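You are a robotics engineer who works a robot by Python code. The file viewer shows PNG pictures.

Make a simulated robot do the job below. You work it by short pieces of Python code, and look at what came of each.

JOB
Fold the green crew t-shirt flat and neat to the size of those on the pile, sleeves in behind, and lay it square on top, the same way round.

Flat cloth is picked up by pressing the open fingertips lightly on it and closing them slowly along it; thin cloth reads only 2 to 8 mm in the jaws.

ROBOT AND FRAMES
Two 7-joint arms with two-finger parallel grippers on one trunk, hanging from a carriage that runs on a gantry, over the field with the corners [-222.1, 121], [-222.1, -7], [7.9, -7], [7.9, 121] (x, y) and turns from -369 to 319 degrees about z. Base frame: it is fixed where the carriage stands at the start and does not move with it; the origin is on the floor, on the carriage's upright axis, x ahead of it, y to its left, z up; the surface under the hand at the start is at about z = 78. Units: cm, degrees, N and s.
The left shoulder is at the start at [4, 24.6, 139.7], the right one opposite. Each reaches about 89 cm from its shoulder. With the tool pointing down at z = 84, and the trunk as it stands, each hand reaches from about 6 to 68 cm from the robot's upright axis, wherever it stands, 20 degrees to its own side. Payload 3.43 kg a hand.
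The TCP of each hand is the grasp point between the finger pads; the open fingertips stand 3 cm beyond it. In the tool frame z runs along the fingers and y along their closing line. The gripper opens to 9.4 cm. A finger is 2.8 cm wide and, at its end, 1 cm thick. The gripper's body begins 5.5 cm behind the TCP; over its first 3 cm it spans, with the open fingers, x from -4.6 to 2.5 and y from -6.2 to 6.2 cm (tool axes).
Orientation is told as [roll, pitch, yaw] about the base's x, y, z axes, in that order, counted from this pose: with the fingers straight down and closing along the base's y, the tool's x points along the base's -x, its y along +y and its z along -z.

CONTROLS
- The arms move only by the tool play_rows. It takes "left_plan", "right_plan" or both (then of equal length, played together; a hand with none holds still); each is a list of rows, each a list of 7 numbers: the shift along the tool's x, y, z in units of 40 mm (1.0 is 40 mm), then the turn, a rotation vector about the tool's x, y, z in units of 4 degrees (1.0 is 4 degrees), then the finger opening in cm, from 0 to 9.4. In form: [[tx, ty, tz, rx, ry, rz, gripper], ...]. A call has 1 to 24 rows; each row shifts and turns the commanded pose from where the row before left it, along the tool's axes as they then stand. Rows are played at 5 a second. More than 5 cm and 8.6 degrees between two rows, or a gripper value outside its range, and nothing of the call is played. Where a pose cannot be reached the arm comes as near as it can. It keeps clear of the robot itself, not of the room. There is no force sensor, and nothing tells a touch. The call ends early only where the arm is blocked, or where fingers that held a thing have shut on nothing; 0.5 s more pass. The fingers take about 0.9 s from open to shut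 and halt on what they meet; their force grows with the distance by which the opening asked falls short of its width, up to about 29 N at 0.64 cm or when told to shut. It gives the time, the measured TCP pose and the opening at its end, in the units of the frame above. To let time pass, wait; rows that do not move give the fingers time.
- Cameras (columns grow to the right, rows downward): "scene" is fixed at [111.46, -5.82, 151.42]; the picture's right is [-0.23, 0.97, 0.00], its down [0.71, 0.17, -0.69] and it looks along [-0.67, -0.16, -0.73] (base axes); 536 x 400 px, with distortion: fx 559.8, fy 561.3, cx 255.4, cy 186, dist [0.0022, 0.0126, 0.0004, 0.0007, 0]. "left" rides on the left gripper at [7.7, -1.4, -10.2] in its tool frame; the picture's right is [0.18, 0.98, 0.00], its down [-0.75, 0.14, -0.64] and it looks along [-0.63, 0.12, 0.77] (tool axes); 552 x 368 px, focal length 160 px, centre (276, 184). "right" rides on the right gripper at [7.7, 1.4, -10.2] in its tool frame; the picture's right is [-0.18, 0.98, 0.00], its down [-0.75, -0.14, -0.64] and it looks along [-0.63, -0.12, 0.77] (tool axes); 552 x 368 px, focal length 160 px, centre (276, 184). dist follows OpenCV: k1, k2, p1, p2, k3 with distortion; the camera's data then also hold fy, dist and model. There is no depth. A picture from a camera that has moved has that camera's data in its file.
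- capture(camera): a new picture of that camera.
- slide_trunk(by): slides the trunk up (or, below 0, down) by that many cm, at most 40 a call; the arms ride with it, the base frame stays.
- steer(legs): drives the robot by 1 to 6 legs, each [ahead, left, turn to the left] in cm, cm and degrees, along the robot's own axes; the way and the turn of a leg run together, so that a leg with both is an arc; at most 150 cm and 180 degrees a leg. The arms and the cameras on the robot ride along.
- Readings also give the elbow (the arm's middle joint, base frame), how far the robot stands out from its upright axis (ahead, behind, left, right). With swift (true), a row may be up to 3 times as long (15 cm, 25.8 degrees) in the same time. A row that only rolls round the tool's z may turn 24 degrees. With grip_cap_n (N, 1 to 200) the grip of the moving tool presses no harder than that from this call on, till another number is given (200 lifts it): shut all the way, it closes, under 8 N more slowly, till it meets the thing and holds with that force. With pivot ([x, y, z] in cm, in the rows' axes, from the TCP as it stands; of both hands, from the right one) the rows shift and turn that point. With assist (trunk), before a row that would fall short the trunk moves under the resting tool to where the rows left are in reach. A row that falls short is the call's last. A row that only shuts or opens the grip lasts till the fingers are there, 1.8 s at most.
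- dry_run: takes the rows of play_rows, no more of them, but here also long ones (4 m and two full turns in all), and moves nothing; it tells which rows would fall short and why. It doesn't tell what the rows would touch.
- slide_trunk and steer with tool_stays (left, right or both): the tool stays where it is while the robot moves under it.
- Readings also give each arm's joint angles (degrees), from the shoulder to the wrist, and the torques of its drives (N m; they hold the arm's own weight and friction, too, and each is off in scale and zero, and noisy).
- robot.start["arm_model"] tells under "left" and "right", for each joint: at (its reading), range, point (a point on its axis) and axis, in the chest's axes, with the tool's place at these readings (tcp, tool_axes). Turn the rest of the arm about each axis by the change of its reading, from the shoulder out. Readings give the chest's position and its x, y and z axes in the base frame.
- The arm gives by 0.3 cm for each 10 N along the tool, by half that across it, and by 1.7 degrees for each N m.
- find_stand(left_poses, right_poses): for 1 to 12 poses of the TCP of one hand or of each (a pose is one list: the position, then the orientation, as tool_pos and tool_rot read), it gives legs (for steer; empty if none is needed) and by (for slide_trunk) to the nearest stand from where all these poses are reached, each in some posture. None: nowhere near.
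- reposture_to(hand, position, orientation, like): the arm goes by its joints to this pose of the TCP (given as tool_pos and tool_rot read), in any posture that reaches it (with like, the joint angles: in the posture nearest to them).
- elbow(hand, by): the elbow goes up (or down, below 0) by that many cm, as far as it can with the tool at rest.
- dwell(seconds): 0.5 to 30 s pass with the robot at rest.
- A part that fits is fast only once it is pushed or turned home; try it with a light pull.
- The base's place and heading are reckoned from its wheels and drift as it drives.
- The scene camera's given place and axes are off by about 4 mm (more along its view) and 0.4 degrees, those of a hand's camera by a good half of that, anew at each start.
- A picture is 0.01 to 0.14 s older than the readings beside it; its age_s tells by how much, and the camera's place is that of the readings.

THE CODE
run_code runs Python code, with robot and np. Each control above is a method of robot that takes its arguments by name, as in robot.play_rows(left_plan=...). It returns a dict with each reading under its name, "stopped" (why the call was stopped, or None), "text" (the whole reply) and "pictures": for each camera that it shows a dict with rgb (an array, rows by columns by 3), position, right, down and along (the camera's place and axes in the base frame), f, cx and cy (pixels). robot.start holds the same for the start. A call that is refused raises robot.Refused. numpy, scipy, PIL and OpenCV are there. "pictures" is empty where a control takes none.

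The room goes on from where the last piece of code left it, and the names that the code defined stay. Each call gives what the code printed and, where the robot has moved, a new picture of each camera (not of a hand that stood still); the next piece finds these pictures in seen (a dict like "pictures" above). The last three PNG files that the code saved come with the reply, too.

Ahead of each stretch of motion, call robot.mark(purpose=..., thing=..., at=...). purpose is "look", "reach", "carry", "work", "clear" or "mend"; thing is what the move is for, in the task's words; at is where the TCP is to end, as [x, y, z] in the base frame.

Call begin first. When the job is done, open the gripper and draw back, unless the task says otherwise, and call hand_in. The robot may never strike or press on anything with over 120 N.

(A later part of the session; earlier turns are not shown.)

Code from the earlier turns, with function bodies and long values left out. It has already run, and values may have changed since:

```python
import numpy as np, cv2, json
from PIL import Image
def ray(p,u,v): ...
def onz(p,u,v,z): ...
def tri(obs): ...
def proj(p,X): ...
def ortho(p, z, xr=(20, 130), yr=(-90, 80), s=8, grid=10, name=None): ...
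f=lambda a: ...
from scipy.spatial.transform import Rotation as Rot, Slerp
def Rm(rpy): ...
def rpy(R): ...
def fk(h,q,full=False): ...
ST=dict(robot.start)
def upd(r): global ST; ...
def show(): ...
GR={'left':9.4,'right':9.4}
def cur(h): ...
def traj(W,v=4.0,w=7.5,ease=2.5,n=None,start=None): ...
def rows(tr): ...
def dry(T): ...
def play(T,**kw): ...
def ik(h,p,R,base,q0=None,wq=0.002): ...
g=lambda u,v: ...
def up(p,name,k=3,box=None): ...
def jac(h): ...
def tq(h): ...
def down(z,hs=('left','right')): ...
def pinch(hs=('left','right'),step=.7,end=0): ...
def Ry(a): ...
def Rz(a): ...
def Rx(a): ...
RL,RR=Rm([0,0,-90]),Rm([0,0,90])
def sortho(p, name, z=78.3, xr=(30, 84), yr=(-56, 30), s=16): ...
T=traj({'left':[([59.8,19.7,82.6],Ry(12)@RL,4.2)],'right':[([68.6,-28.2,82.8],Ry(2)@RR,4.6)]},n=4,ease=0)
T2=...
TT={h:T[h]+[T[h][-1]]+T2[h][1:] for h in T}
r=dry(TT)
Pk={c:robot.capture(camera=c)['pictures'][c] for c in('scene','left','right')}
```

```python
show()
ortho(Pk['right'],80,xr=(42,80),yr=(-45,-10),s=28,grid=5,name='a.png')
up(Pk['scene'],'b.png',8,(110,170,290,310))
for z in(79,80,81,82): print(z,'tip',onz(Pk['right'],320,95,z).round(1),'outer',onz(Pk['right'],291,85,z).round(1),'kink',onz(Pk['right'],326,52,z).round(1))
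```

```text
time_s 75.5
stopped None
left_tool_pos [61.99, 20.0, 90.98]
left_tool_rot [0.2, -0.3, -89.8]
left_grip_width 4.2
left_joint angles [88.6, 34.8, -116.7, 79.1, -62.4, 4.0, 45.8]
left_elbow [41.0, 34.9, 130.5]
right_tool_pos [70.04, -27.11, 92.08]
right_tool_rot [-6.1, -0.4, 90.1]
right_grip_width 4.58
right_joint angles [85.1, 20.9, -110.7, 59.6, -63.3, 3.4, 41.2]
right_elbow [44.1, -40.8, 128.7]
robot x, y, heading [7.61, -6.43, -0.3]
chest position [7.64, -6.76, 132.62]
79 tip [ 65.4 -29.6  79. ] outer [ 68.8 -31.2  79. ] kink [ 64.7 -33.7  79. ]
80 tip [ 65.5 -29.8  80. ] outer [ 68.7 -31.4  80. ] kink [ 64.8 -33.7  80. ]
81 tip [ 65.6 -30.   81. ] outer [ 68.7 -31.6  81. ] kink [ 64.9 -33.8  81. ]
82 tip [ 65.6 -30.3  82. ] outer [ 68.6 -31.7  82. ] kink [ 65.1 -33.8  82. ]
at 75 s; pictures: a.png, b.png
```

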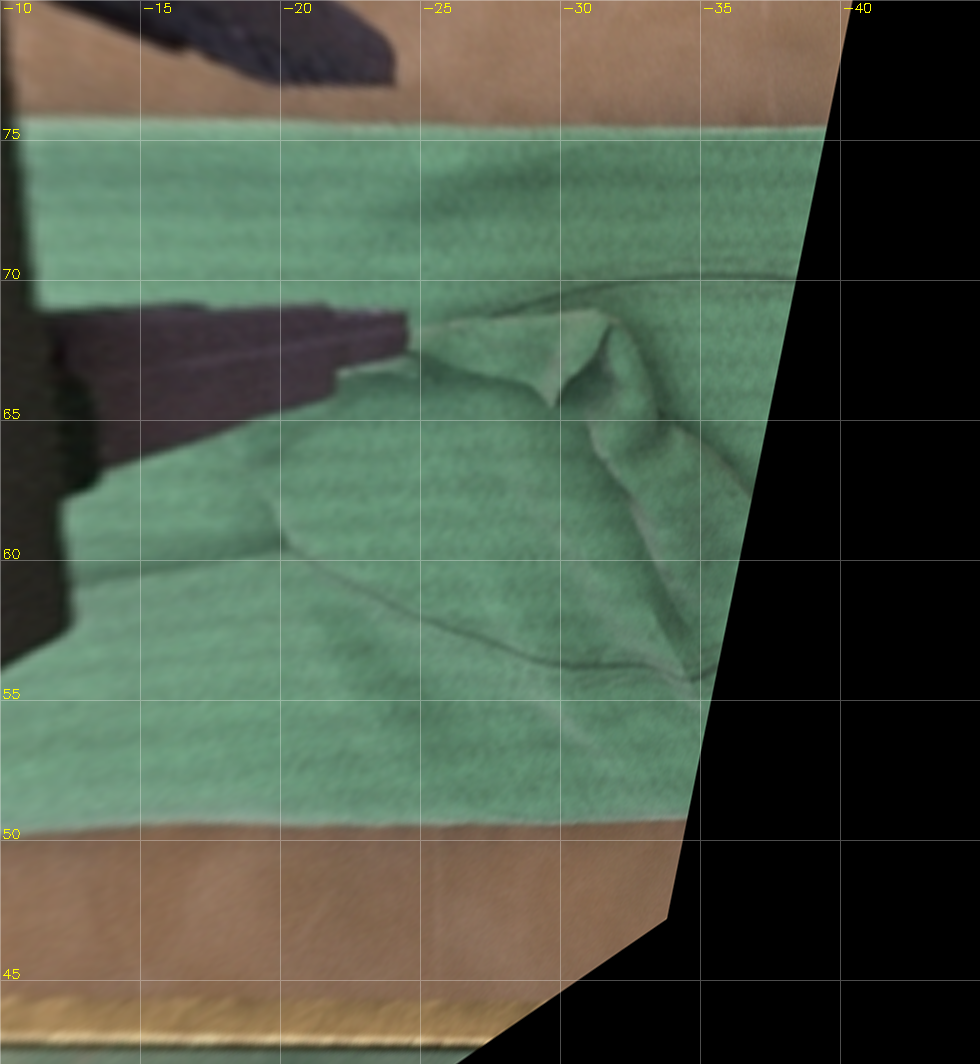

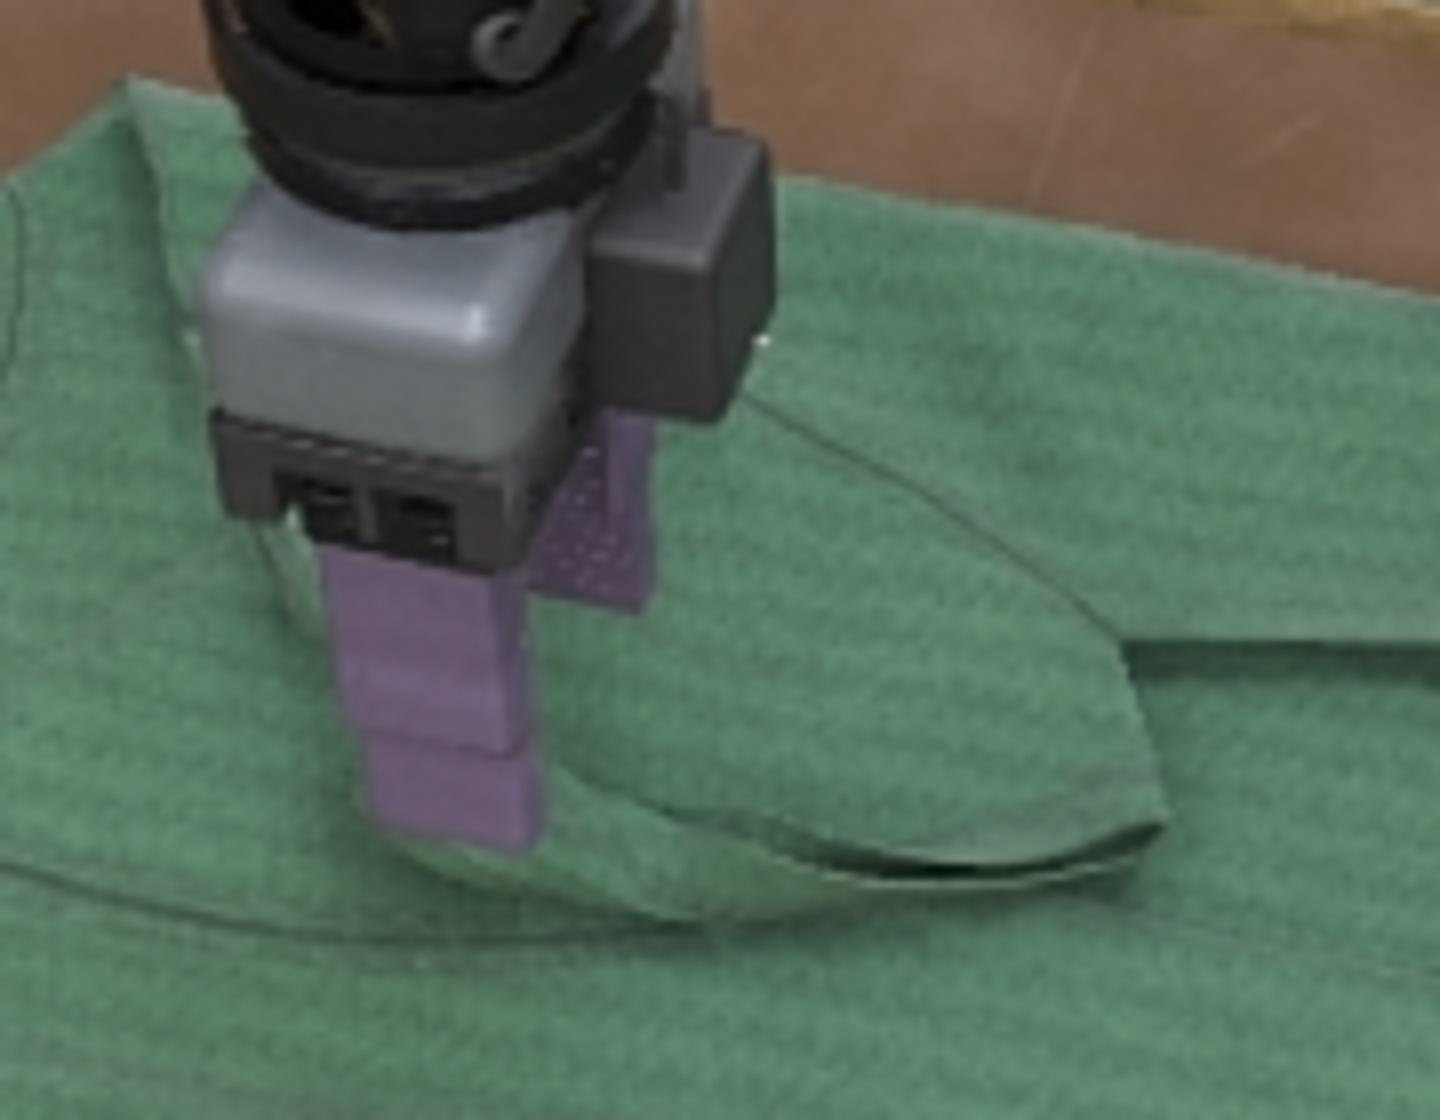

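```python
robot.mark(purpose='work',thing='green crew t-shirt, stroke the sleeve tip flat',at=[70.3,-31,82.1])
T=traj({'right':[([63.5,-27.8,88],RR,1.5),([61.3,-28.3,83.6],RR,0)]},v=3,ease=2)
T2=traj({'right':[([62.6,-28.7,82.25],RR,0),([69.6,-30.8,82.1],RR,0),([71.2,-31.2,83.6],RR,0),([70,-27,93],RR,3)]},v=1.5,ease=1,start={'right':T['right'][-1]})
TT={'right':T['right']+T2['right'][1:]}
r=dry(TT)
if 'short' not in r['text']: play(TT)
Pk={c:robot.capture(camera=c)['pictures'][c] for c in('scene','right')}
up(Pk['right'],'b.png',4,(120,0,520,240));up(Pk['scene'],'a.png',6,(50,150,320,330))
```

```text
22 rows; dry: every row is in reach
right err [-0.06  0.05  0.01] rot 0.4 grip 3.0
at 80 s; pictures: scene, right, b.png, a.png
```

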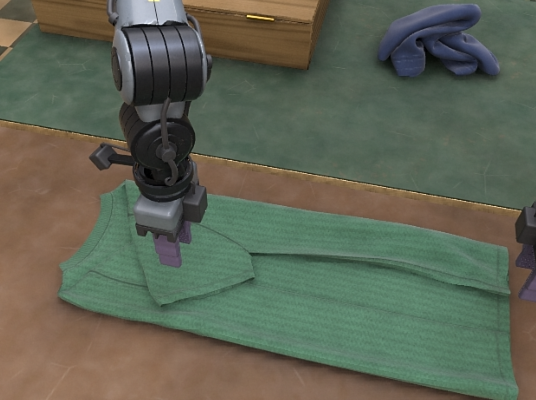

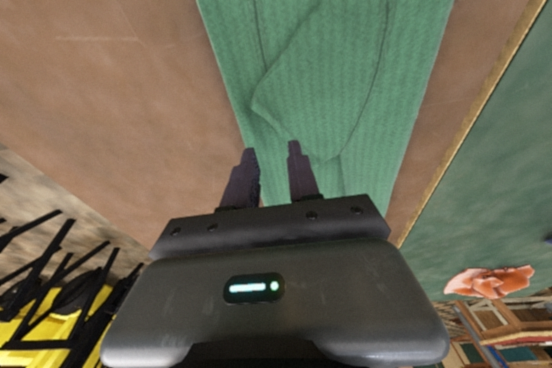

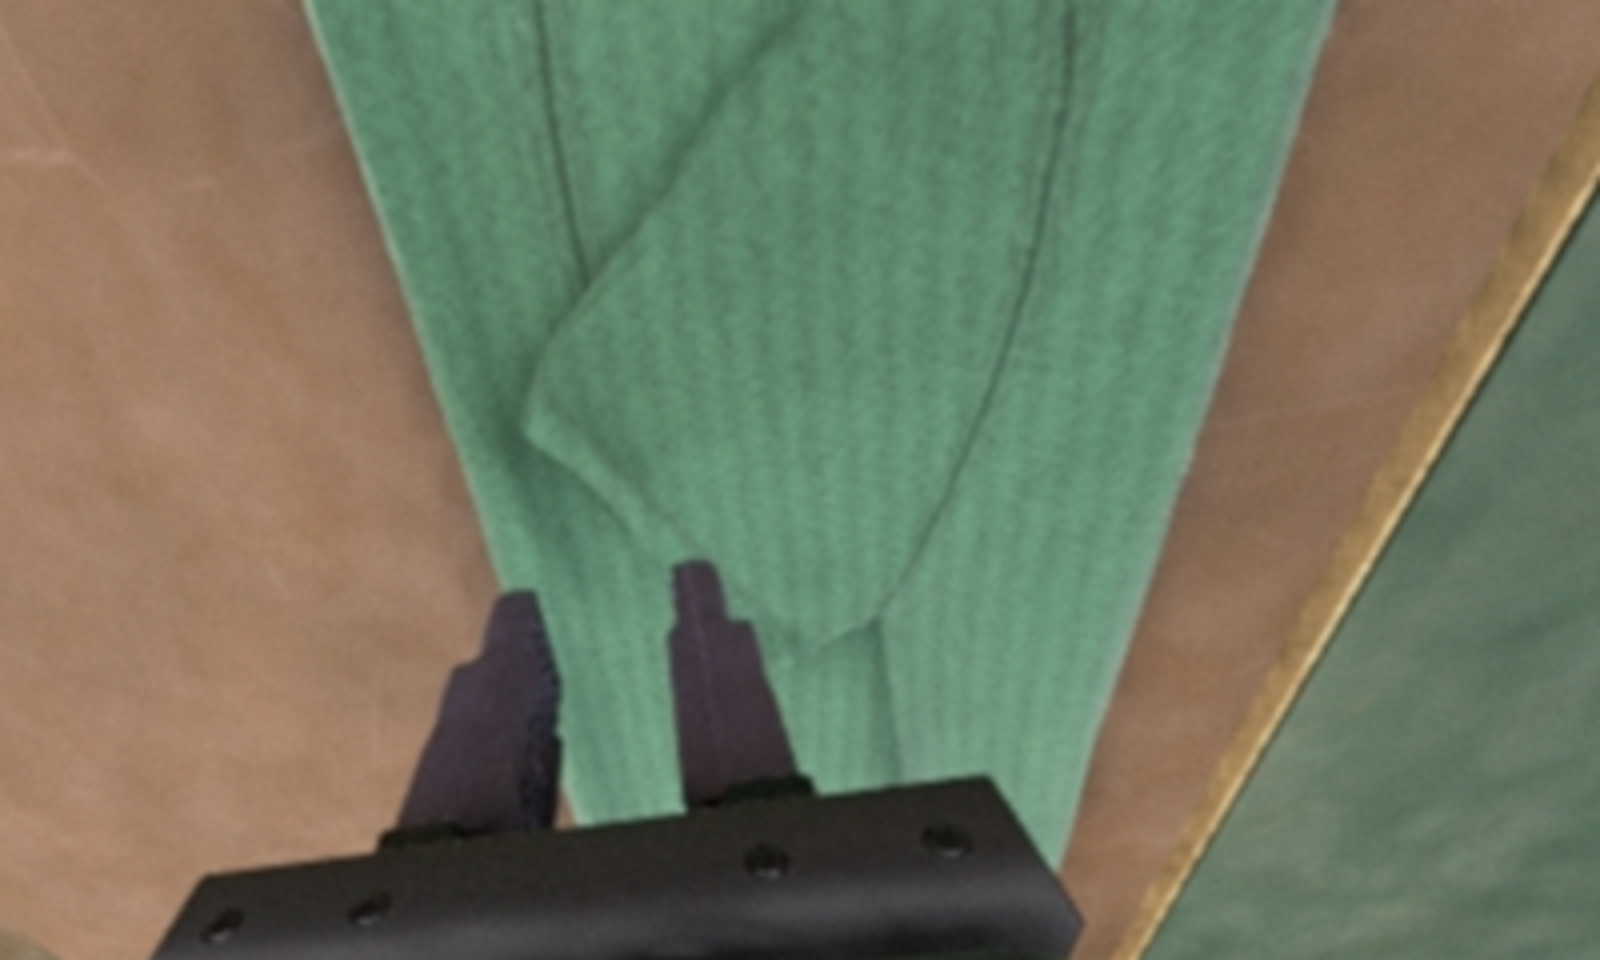

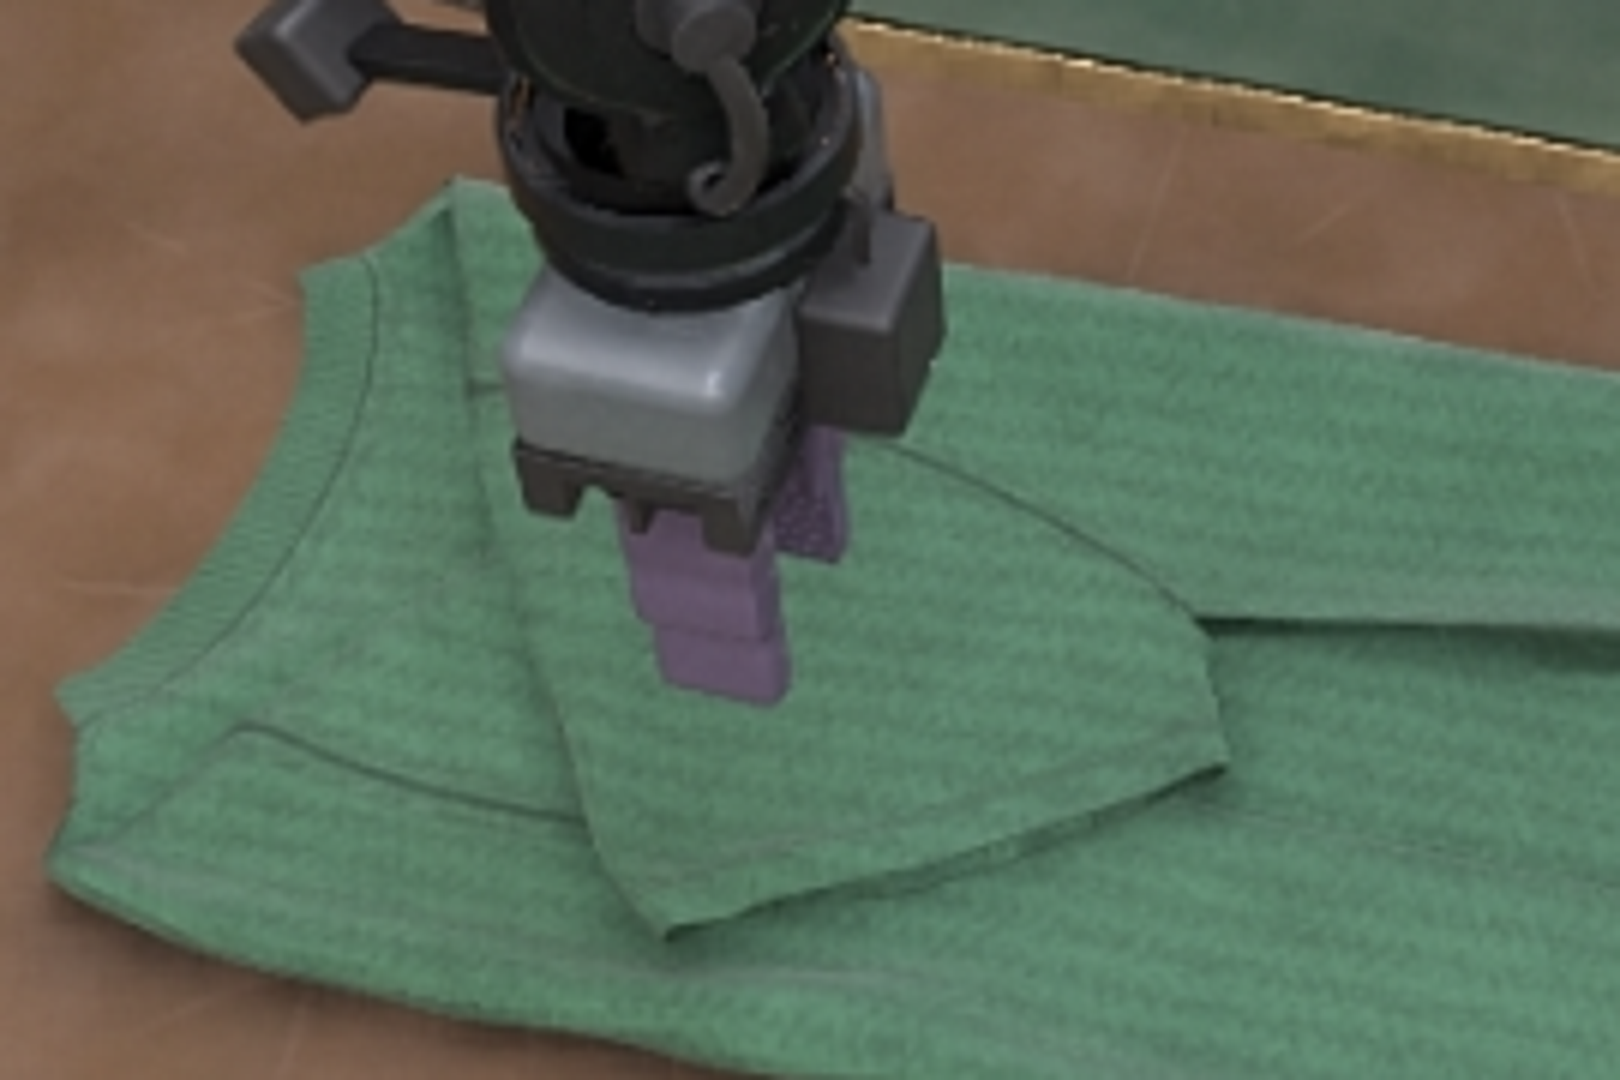

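```python
RL2,RR2=Rm([0,0,-180]),Rm([0,0,0])
qL=[88,30,-118,70,-62,5,-15];qR=[85,10,-115,70,-62,5,80]
def chk(tag,B,pl,pr,Rl=RL2,Rr_=RR2):
    a=ik('left',pl,Rl,B,qL);b=ik('right',pr,Rr_,B,qR)
    print(tag,B,'\n   L',a[0],a[1],a[2],a[3],'\n   R',b[0],b[1],b[2],b[3])
for hd,cz in((-40,124),(-45,124)):
    chk('start',(7.6,38,hd,cz),[72.2,19,81.4],[52.3,19,81.4])
    chk('apex',(7.6,38,hd,cz),[72.2,19,101],[52.3,19,101])
    chk('end',(7.6,2,hd,cz),[72.2,-30,81.6],[52.3,-30,81.6])
print(robot.find_stand(left_poses=[[72.2,19,81.4,0,0,-180],[72.2,19,101,0,0,-180]],right_poses=[[52.3,19,81.4,0,0,0],[52.3,19,101,0,0,0]])['text'])
sortho(Pk['scene'],'a.png')
```

```text
start (7.6, 38, -40, 124) 
   L [  85.   21. -119.   51.  -63.   15.  -15.] 0.0 0.0 [ 58.  41. 120.] 
   R [  78.  -21. -108.   47.  -72.    1.  119.] 0.0 0.0 [ 27.   9. 117.]
apex (7.6, 38, -40, 124) 
   L [ 105.   27. -114.   63.  -81.   19.  -15.] 0.0 0.0 [ 58.  44. 131.] 
   R [ 102.  -16. -100.   63.  -83.   16.  129.] 0.0 0.0 [ 27.   6. 130.]
end (7.6, 2, -40, 124) 
   L [  80.   -5. -146.   18.  -48.   43.   -2.] 1.1 5.1 [ 48.  -6. 116.] 
   R [  81.  -11. -111.   44.  -70.    7.  107.] 0.0 0.0 [ 25. -33. 118.]
start (7.6, 38, -45, 124) 
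   L [  86.   31. -117.   60.  -62.   11.  -12.] 0.0 0.0 [ 60.  42. 120.] 
   R [ 66. -22. -83.  41. -79. -26. 103.] 0.6 3.1 [ 24.   9. 112.]
apex (7.6, 38, -45, 124) 
   L [ 106.   36. -113.   71.  -81.   16.  -11.] 0.0 0.0 [ 60.  45. 131.] 
   R [101. -22. -99.  57. -83.  16. 125.] 0.2 1.1 [ 25.   8. 129.]
end (7.6, 2, -45, 124) 
   L [  80.   -0. -146.   19.  -51.   45.   -3.] 0.36 1.8 [ 50.  -8. 116.] 
   R [  81.  -22. -122.   33.  -66.   19.  107.] 0.01 0.0 [ 25. -29. 118.]
legs: [[0.0, 22.5, 0.0], [0.0, 0.0, -15.0]]
by: -20.0
at 80 s; pictures: scene, a.png
```

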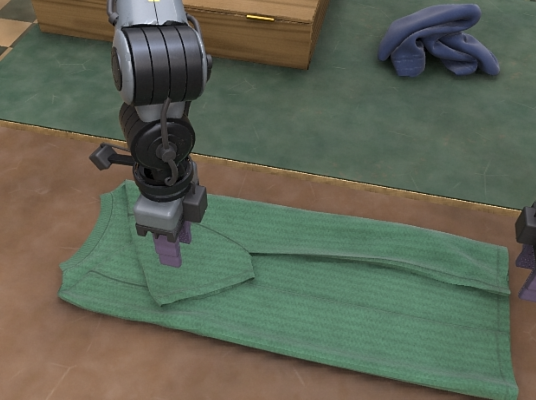

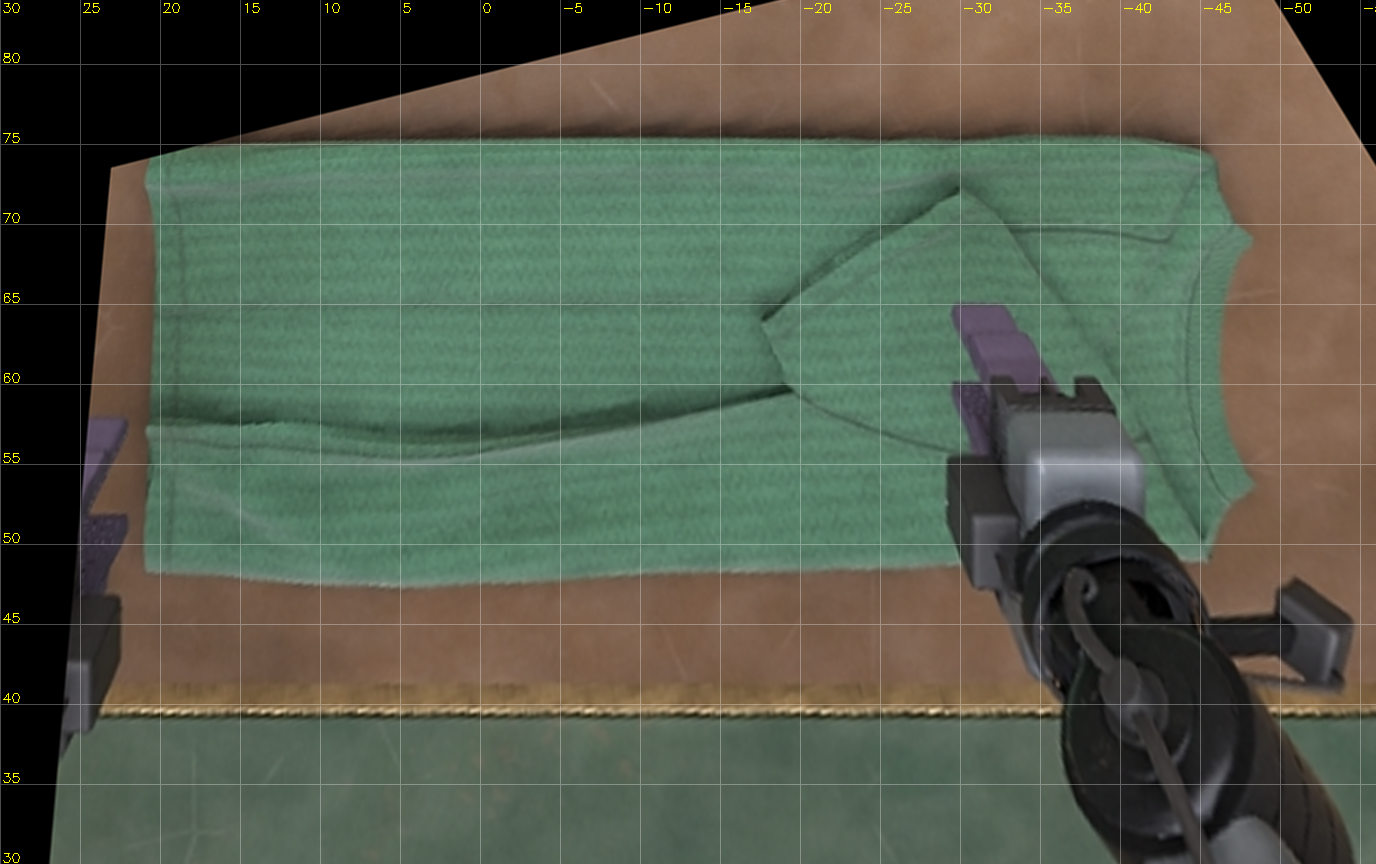

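```python
for cz in(126,120):
  for hd in(-15,-25,-35,-45):
    o=[]
    for z in(81.4,101):
        ok=[]
        for rel in range(-42,14,3):
            B=(7.7,0,hd,cz)
            a=ik('left',[72.6,rel,z],RL2,B,qL);b=ik('right',[52.2,rel,z],RR2,B,qR)
            if a[1]<.05 and b[1]<.05: ok.append(rel)
        o.append((min(ok),max(ok)) if ok else None)
    print(cz,hd,o)
```

```text
126 -15 [(-6, 3), (-12, 6)]
126 -25 [(-15, -3), (-18, 0)]
126 -35 [(-21, -12), (-24, -9)]
126 -45 [(-27, -27), (-30, -21)]
120 -15 [(-9, 6), (-12, 6)]
120 -25 [(-18, -3), (-18, 0)]
120 -35 [(-24, -12), (-24, -9)]
120 -45 [(-30, -24), (-30, -21)]
at 80 s; pictures: none, as the robot has not moved
```

```python
def tipP(t,R): return np.array(t,float)-3*R[:,2]
for hd,cz in((-27,123),(-27,126)):
    chk('start',(7.7,0,hd,cz),[72.2,-6,81.4],[52.3,-6,81.4])
    for tl,rel,z in((20,3,104),(25,5,104),(30,6,106)):
        Rl=Rx(tl)@RL2;Rr_=Rx(tl)@RR2
        chk(f'apex {tl} {rel}',(7.7,0,hd,cz),tipP([72.2,rel,z],Rl),tipP([52.3,rel,z],Rr_),Rl,Rr_)
    chk('end',(7.7,0,hd,cz),[72.2,-18,82],[52.3,-18,82])
```

```text
start (7.7, 0, -27, 123) 
   L [  88.   22. -119.   60.  -62.   13.  -22.] 0.0 0.0 [ 56.  15. 120.] 
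   R [  78.  -18. -104.   58.  -75.   -5.  140.] 0.0 0.0 [ 33. -26. 116.]
apex 20 3 (7.7, 0, -27, 123) 
   L [ 123.   15. -143.   71.  -83.   37.  -25.] 0.0 0.0 [ 52.  13. 139.] 
   R [ 98. -13. -82.  72. -81.  15. 151.] 0.0 0.0 [ 33. -29. 128.]
apex 25 5 (7.7, 0, -27, 123) 
   L [ 123.   14. -146.   73.  -83.   36.  -25.] 0.11 1.2 [ 51.  13. 139.] 
   R [ 95. -13. -80.  73. -78.  14. 152.] 0.0 0.0 [ 34. -29. 126.]
apex 30 6 (7.7, 0, -27, 123) 
   L [ 127.   15. -146.   78.  -83.   33.  -24.] 0.54 5.9 [ 51.  14. 141.] 
   R [ 94. -11. -77.  74. -76.  16. 152.] 0.0 0.0 [ 33. -30. 126.]
end (7.7, 0, -27, 123) 
   L [  86.   -5. -142.   31.  -53.   40.  -11.] 0.0 0.0 [ 50.   1. 118.] 
   R [  81.   -1. -104.   70.  -74.   -4.  135.] 0.0 0.0 [ 31. -36. 117.]
start (7.7, 0, -27, 126) 
   L [  84.   20. -120.   56.  -60.   13.  -22.] 0.0 0.0 [ 55.  14. 121.] 
   R [  74.  -19. -105.   54.  -73.   -6.  137.] 0.0 0.0 [ 33. -25. 117.]
apex 20 3 (7.7, 0, -27, 126) 
   L [ 119.   17. -139.   71.  -83.   32.  -24.] 0.0 0.0 [ 53.  14. 140.] 
   R [ 94. -13. -84.  72. -79.  13. 151.] 0.0 0.0 [ 34. -29. 129.]
apex 25 5 (7.7, 0, -27, 126) 
   L [ 119.   14. -145.   72.  -83.   34.  -25.] 0.0 0.0 [ 52.  12. 140.] 
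   R [ 92. -13. -82.  73. -76.  12. 151.] 0.0 0.0 [ 34. -29. 127.]
apex 30 6 (7.7, 0, -27, 126) 
   L [ 122.   14. -146.   76.  -83.   33.  -23.] 0.35 3.9 [ 52.  13. 142.] 
   R [ 91. -11. -79.  75. -75.  13. 151.] 0.0 0.0 [ 33. -30. 127.]
end (7.7, 0, -27, 126) 
   L [  79.   -9. -146.   20.  -52.   43.  -13.] 0.04 0.2 [ 48.  -1. 117.] 
   R [  78.   -2. -105.   66.  -71.   -5.  132.] 0.0 0.0 [ 31. -35. 118.]
at 80 s; pictures: none, as the robot has not moved
```

```python
robot.mark(purpose='reach',thing='green crew t-shirt, hem corners',at=[72.2,18,83.5])
r=upd(robot.steer(legs=[[-7.4,30.8,-26.8]]));show()
Pl={c:robot.capture(camera=c)['pictures'][c] for c in('scene','left','right')}
T=traj({'left':[([72.2,18,92],RL2,3.6)],'right':[([52.3,18.3,92],RR2,3.6)]},v=4.2)
r=dry(T)
sortho(Pl['scene'],'a.png')
```

```text
time_s 82.8
stopped None
left_tool_pos [68.15, 23.91, 91.0]
left_tool_rot [0.1, -0.3, -116.6]
left_grip_width 4.2
left_joint angles [88.5, 34.8, -116.8, 79.0, -62.4, 4.0, 45.7]
left_elbow [56.2, 46.6, 130.6]
right_tool_pos [54.11, -21.56, 92.95]
right_tool_rot [-0.2, 0.2, 63.2]
right_grip_width 3.0
right_joint angles [84.6, 15.6, -109.6, 49.1, -70.4, 9.2, 35.9]
right_elbow [26.8, -19.9, 128.5]
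robot x, y, heading [7.48, 24.39, -27.0]
chest position [7.6, 24.51, 132.72]
12 rows; dry: every row is in reach
at 83 s; pictures: scene, right, left, a.png
```

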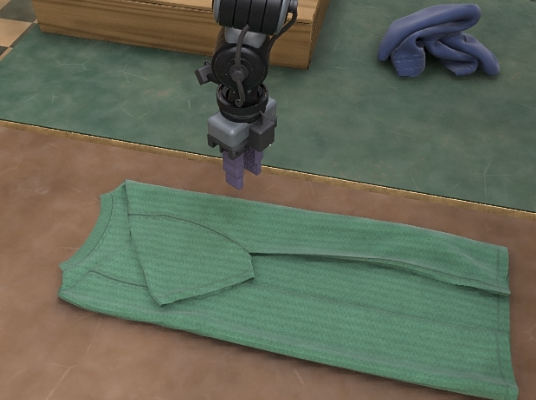

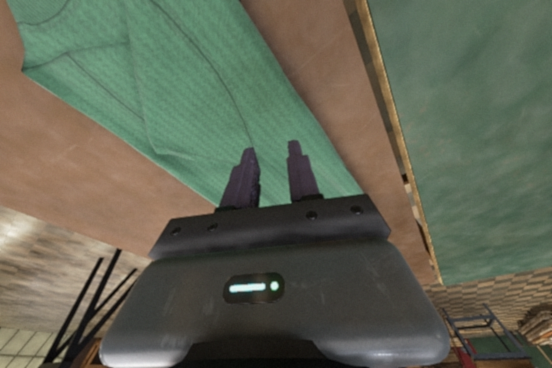

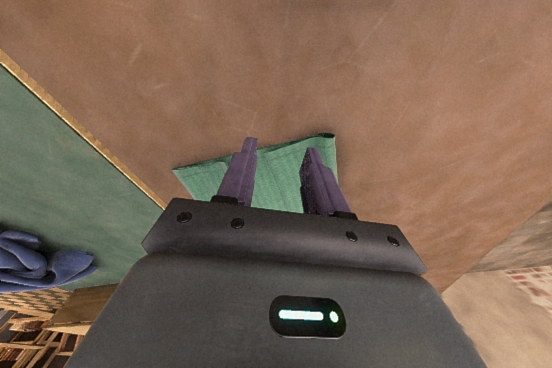

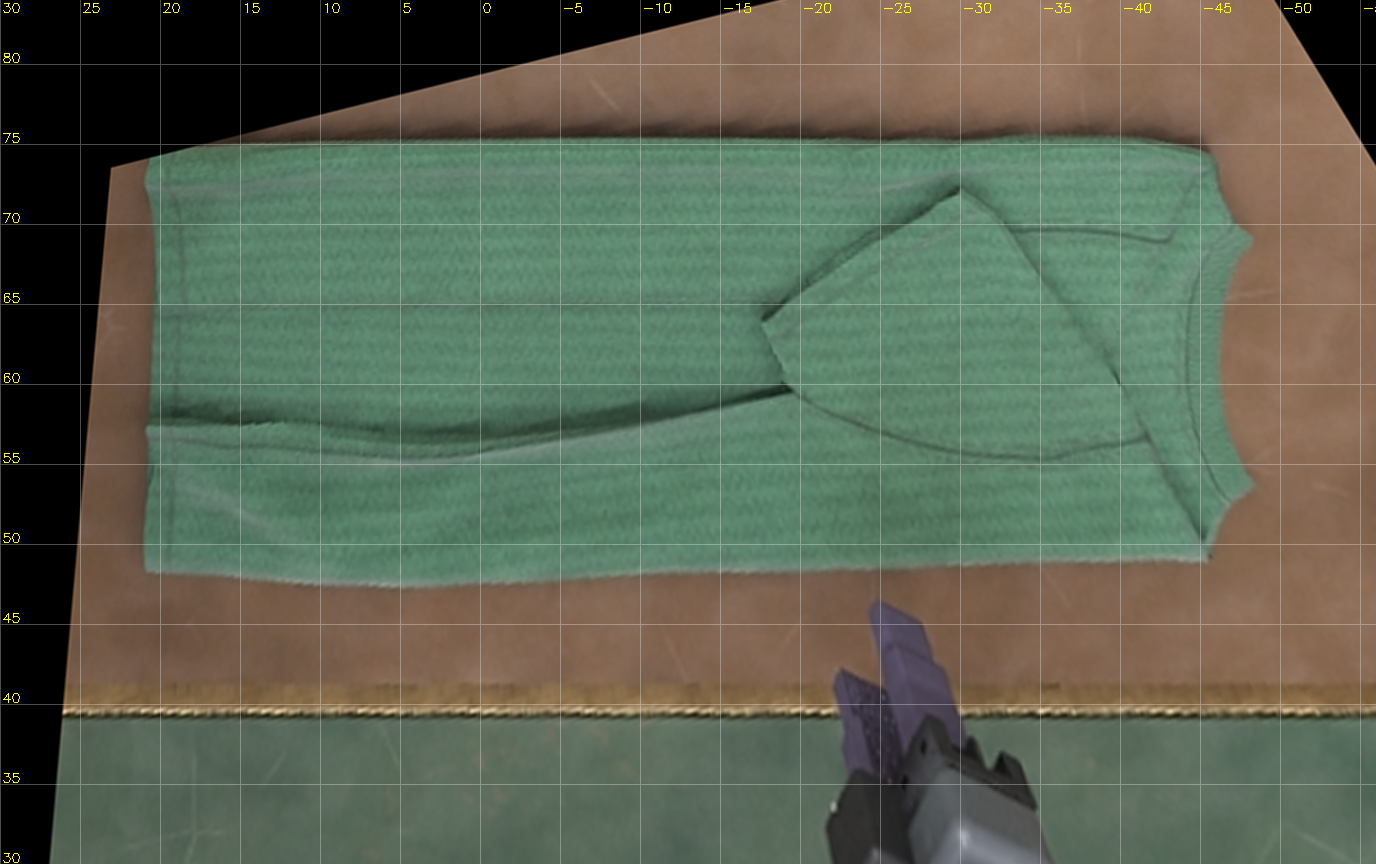

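```python
play(T)
r=upd(robot.slide_trunk(by=-8));show()
Pm={c:robot.capture(camera=c)['pictures'][c] for c in('scene','left','right')}
a=ortho(Pm['right'],78.5,xr=(42,82),yr=(8,30),s=24,grid=5)
b=ortho(Pm['left'],78.5,xr=(42,82),yr=(8,30),s=24,grid=5)
Image.fromarray(np.hstack([b,a])).save('a.png')
up(Pm['left'],'b.png',6,(170,60,400,220));up(Pm['right'],'c.png',6,(170,60,400,220))
t0={h:tq(h) for h in GR}
```

```text
left err [-0.02  0.   -0.02] rot 0.2 grip 3.6
right err [-0.01  0.   -0.04] rot 0.2 grip 3.6
time_s 87.1
stopped None
left_tool_pos [72.29, 18.0, 84.08]
left_tool_rot [0.0, -0.2, -179.8]
left_grip_width 3.6
left_joint angles [91.0, 19.9, -125.6, 60.5, -59.0, 17.6, -17.8]
left_elbow [55.6, 38.0, 123.6]
right_tool_pos [52.31, 18.33, 84.03]
right_tool_rot [0.1, 0.0, 0.1]
right_grip_width 3.6
right_joint angles [78.3, -17.0, -102.7, 59.4, -76.4, -4.9, 140.1]
right_elbow [33.3, -1.6, 117.7]
robot x, y, heading [7.49, 24.43, -27.1]
chest position [7.64, 24.53, 124.78]
at 87 s; pictures: scene, right, left, a.png, b.png, c.png
```

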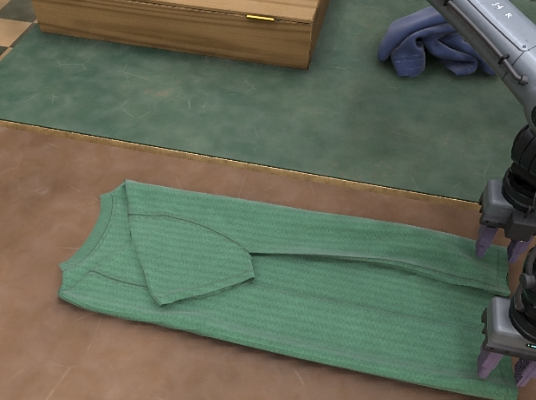

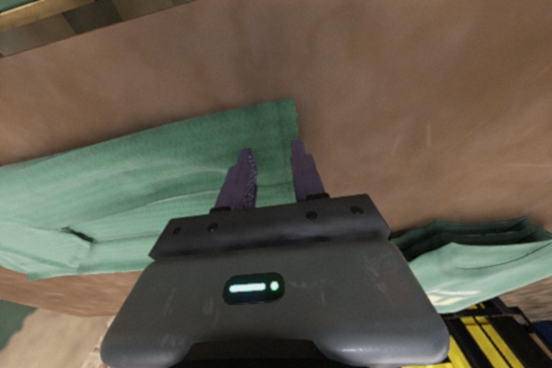

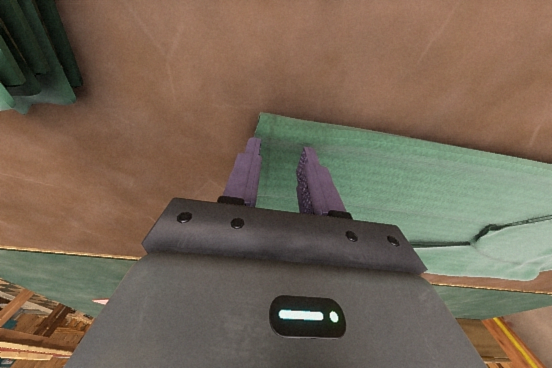

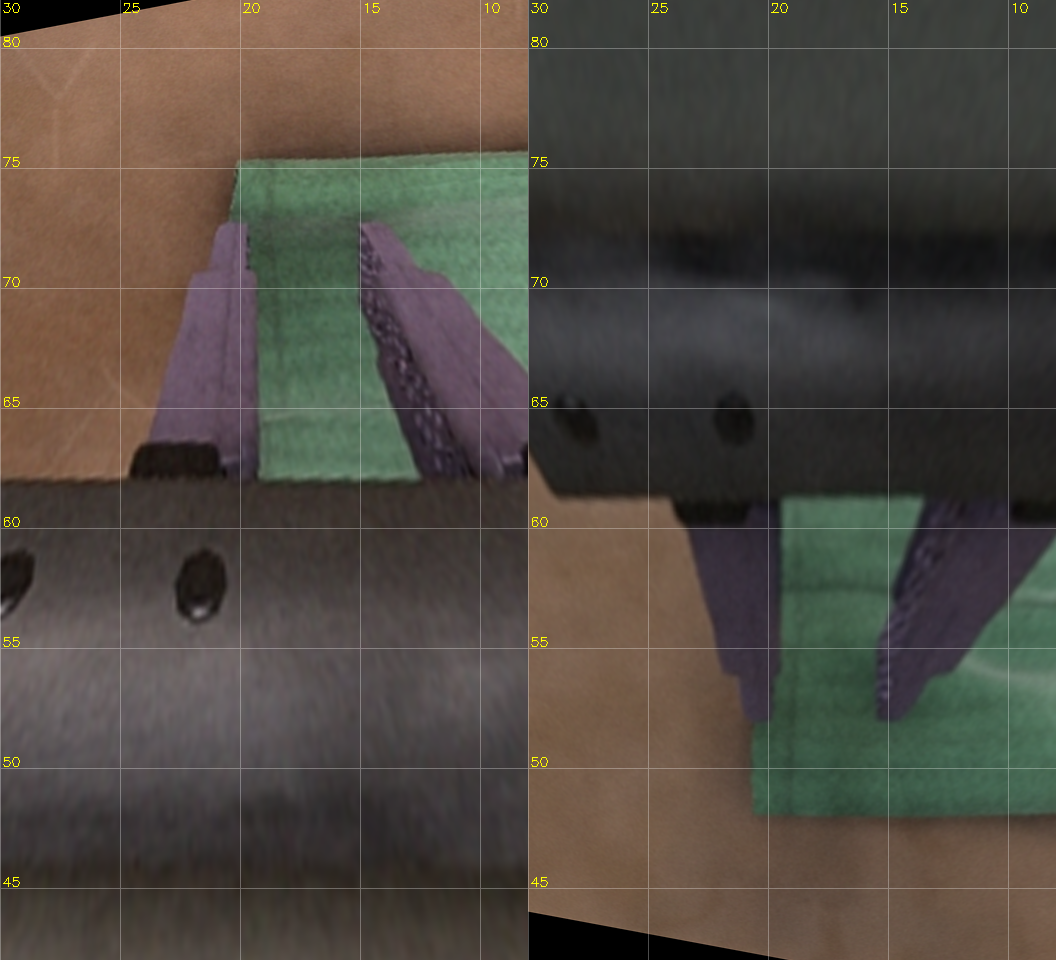

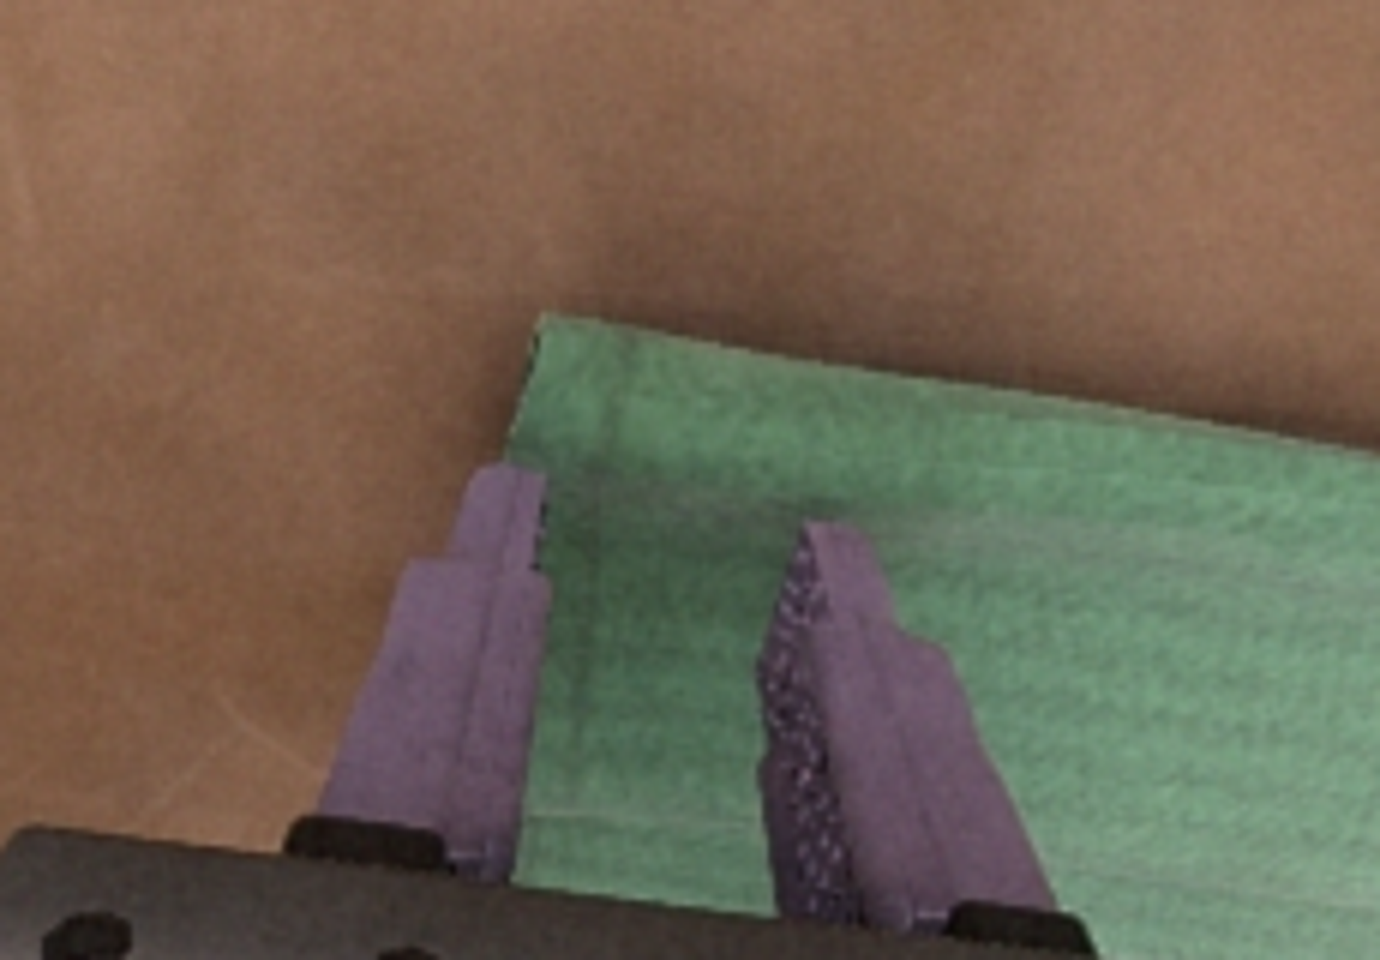

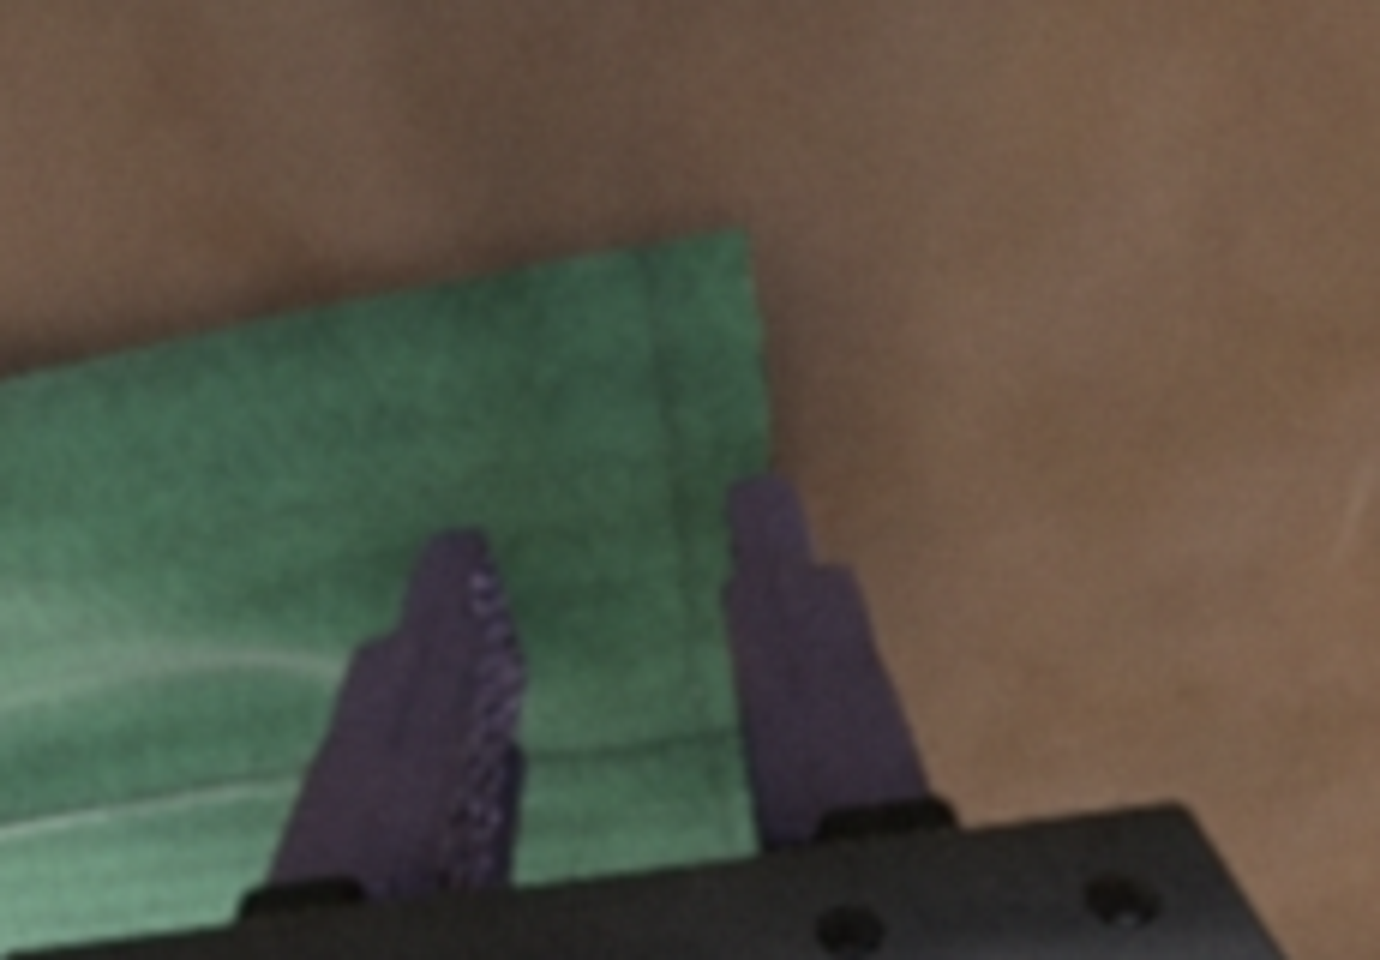

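```python
T=traj({'left':[([72.1,17.8,81.2],RL2,3.9)],'right':[([51.7,18.1,81.2],RR2,3.9)]},v=1.2,ease=2)
play(T)
for h in GR:
    J=jac(h)[2];d=tq(h)-t0[h];print(h,cur(h)[0],'Fz',round(-J[:4]@d[:4]/(J[:4]@J[:4]),1))
robot.mark(purpose='work',thing='green crew t-shirt, pinch the hem corners',at=[72.1,17.8,81.4])
def pinch2(hs=('left','right'),step=.4,shift=None):
    n=int(np.ceil((max(GR[h] for h in hs)-1.3)/step))
    rw={}
    for h in hs:
        gs=list(np.linspace(GR[h],1.3,n+1)[1:])+[0,0]
        rw[h+'_plan']=[[0,0,0.0005*(-1)**i,0,0,0,float(g)] for i,g in enumerate(gs[:-1])]+[[0,0,0,0,0,0,0]]
    r=upd(robot.play_rows(**rw))
    for h in hs:
        GR[h]=0;J=jac(h)[2];d=tq(h)-t0[h];print(h,cur(h)[0],ST[h+'_grip_width'],'Fz',round(-J[:4]@d[:4]/(J[:4]@J[:4]),1))
    print(r['stopped'],ST['time_s'])
pinch2()
Pm={c:robot.capture(camera=c)['pictures'][c] for c in('left','right')}
up(Pm['left'],'b.png',8,(200,80,370,200));up(Pm['right'],'c.png',8,(180,80,350,200))
```

```text
left err [0.06 0.02 0.32] rot 0.2 grip 3.9
right err [0.12 0.   0.3 ] rot 0.2 grip 3.9
left [72.16 17.82 81.52] Fz 7.5
right [51.82 18.1  81.5 ] Fz 7.0
left [72.24 17.76 81.55] 0.47 Fz 8.0
right [51.9  18.09 81.54] 0.82 Fz 7.3
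None 92.8
at 93 s; pictures: scene, right, left, b.png, c.png
```

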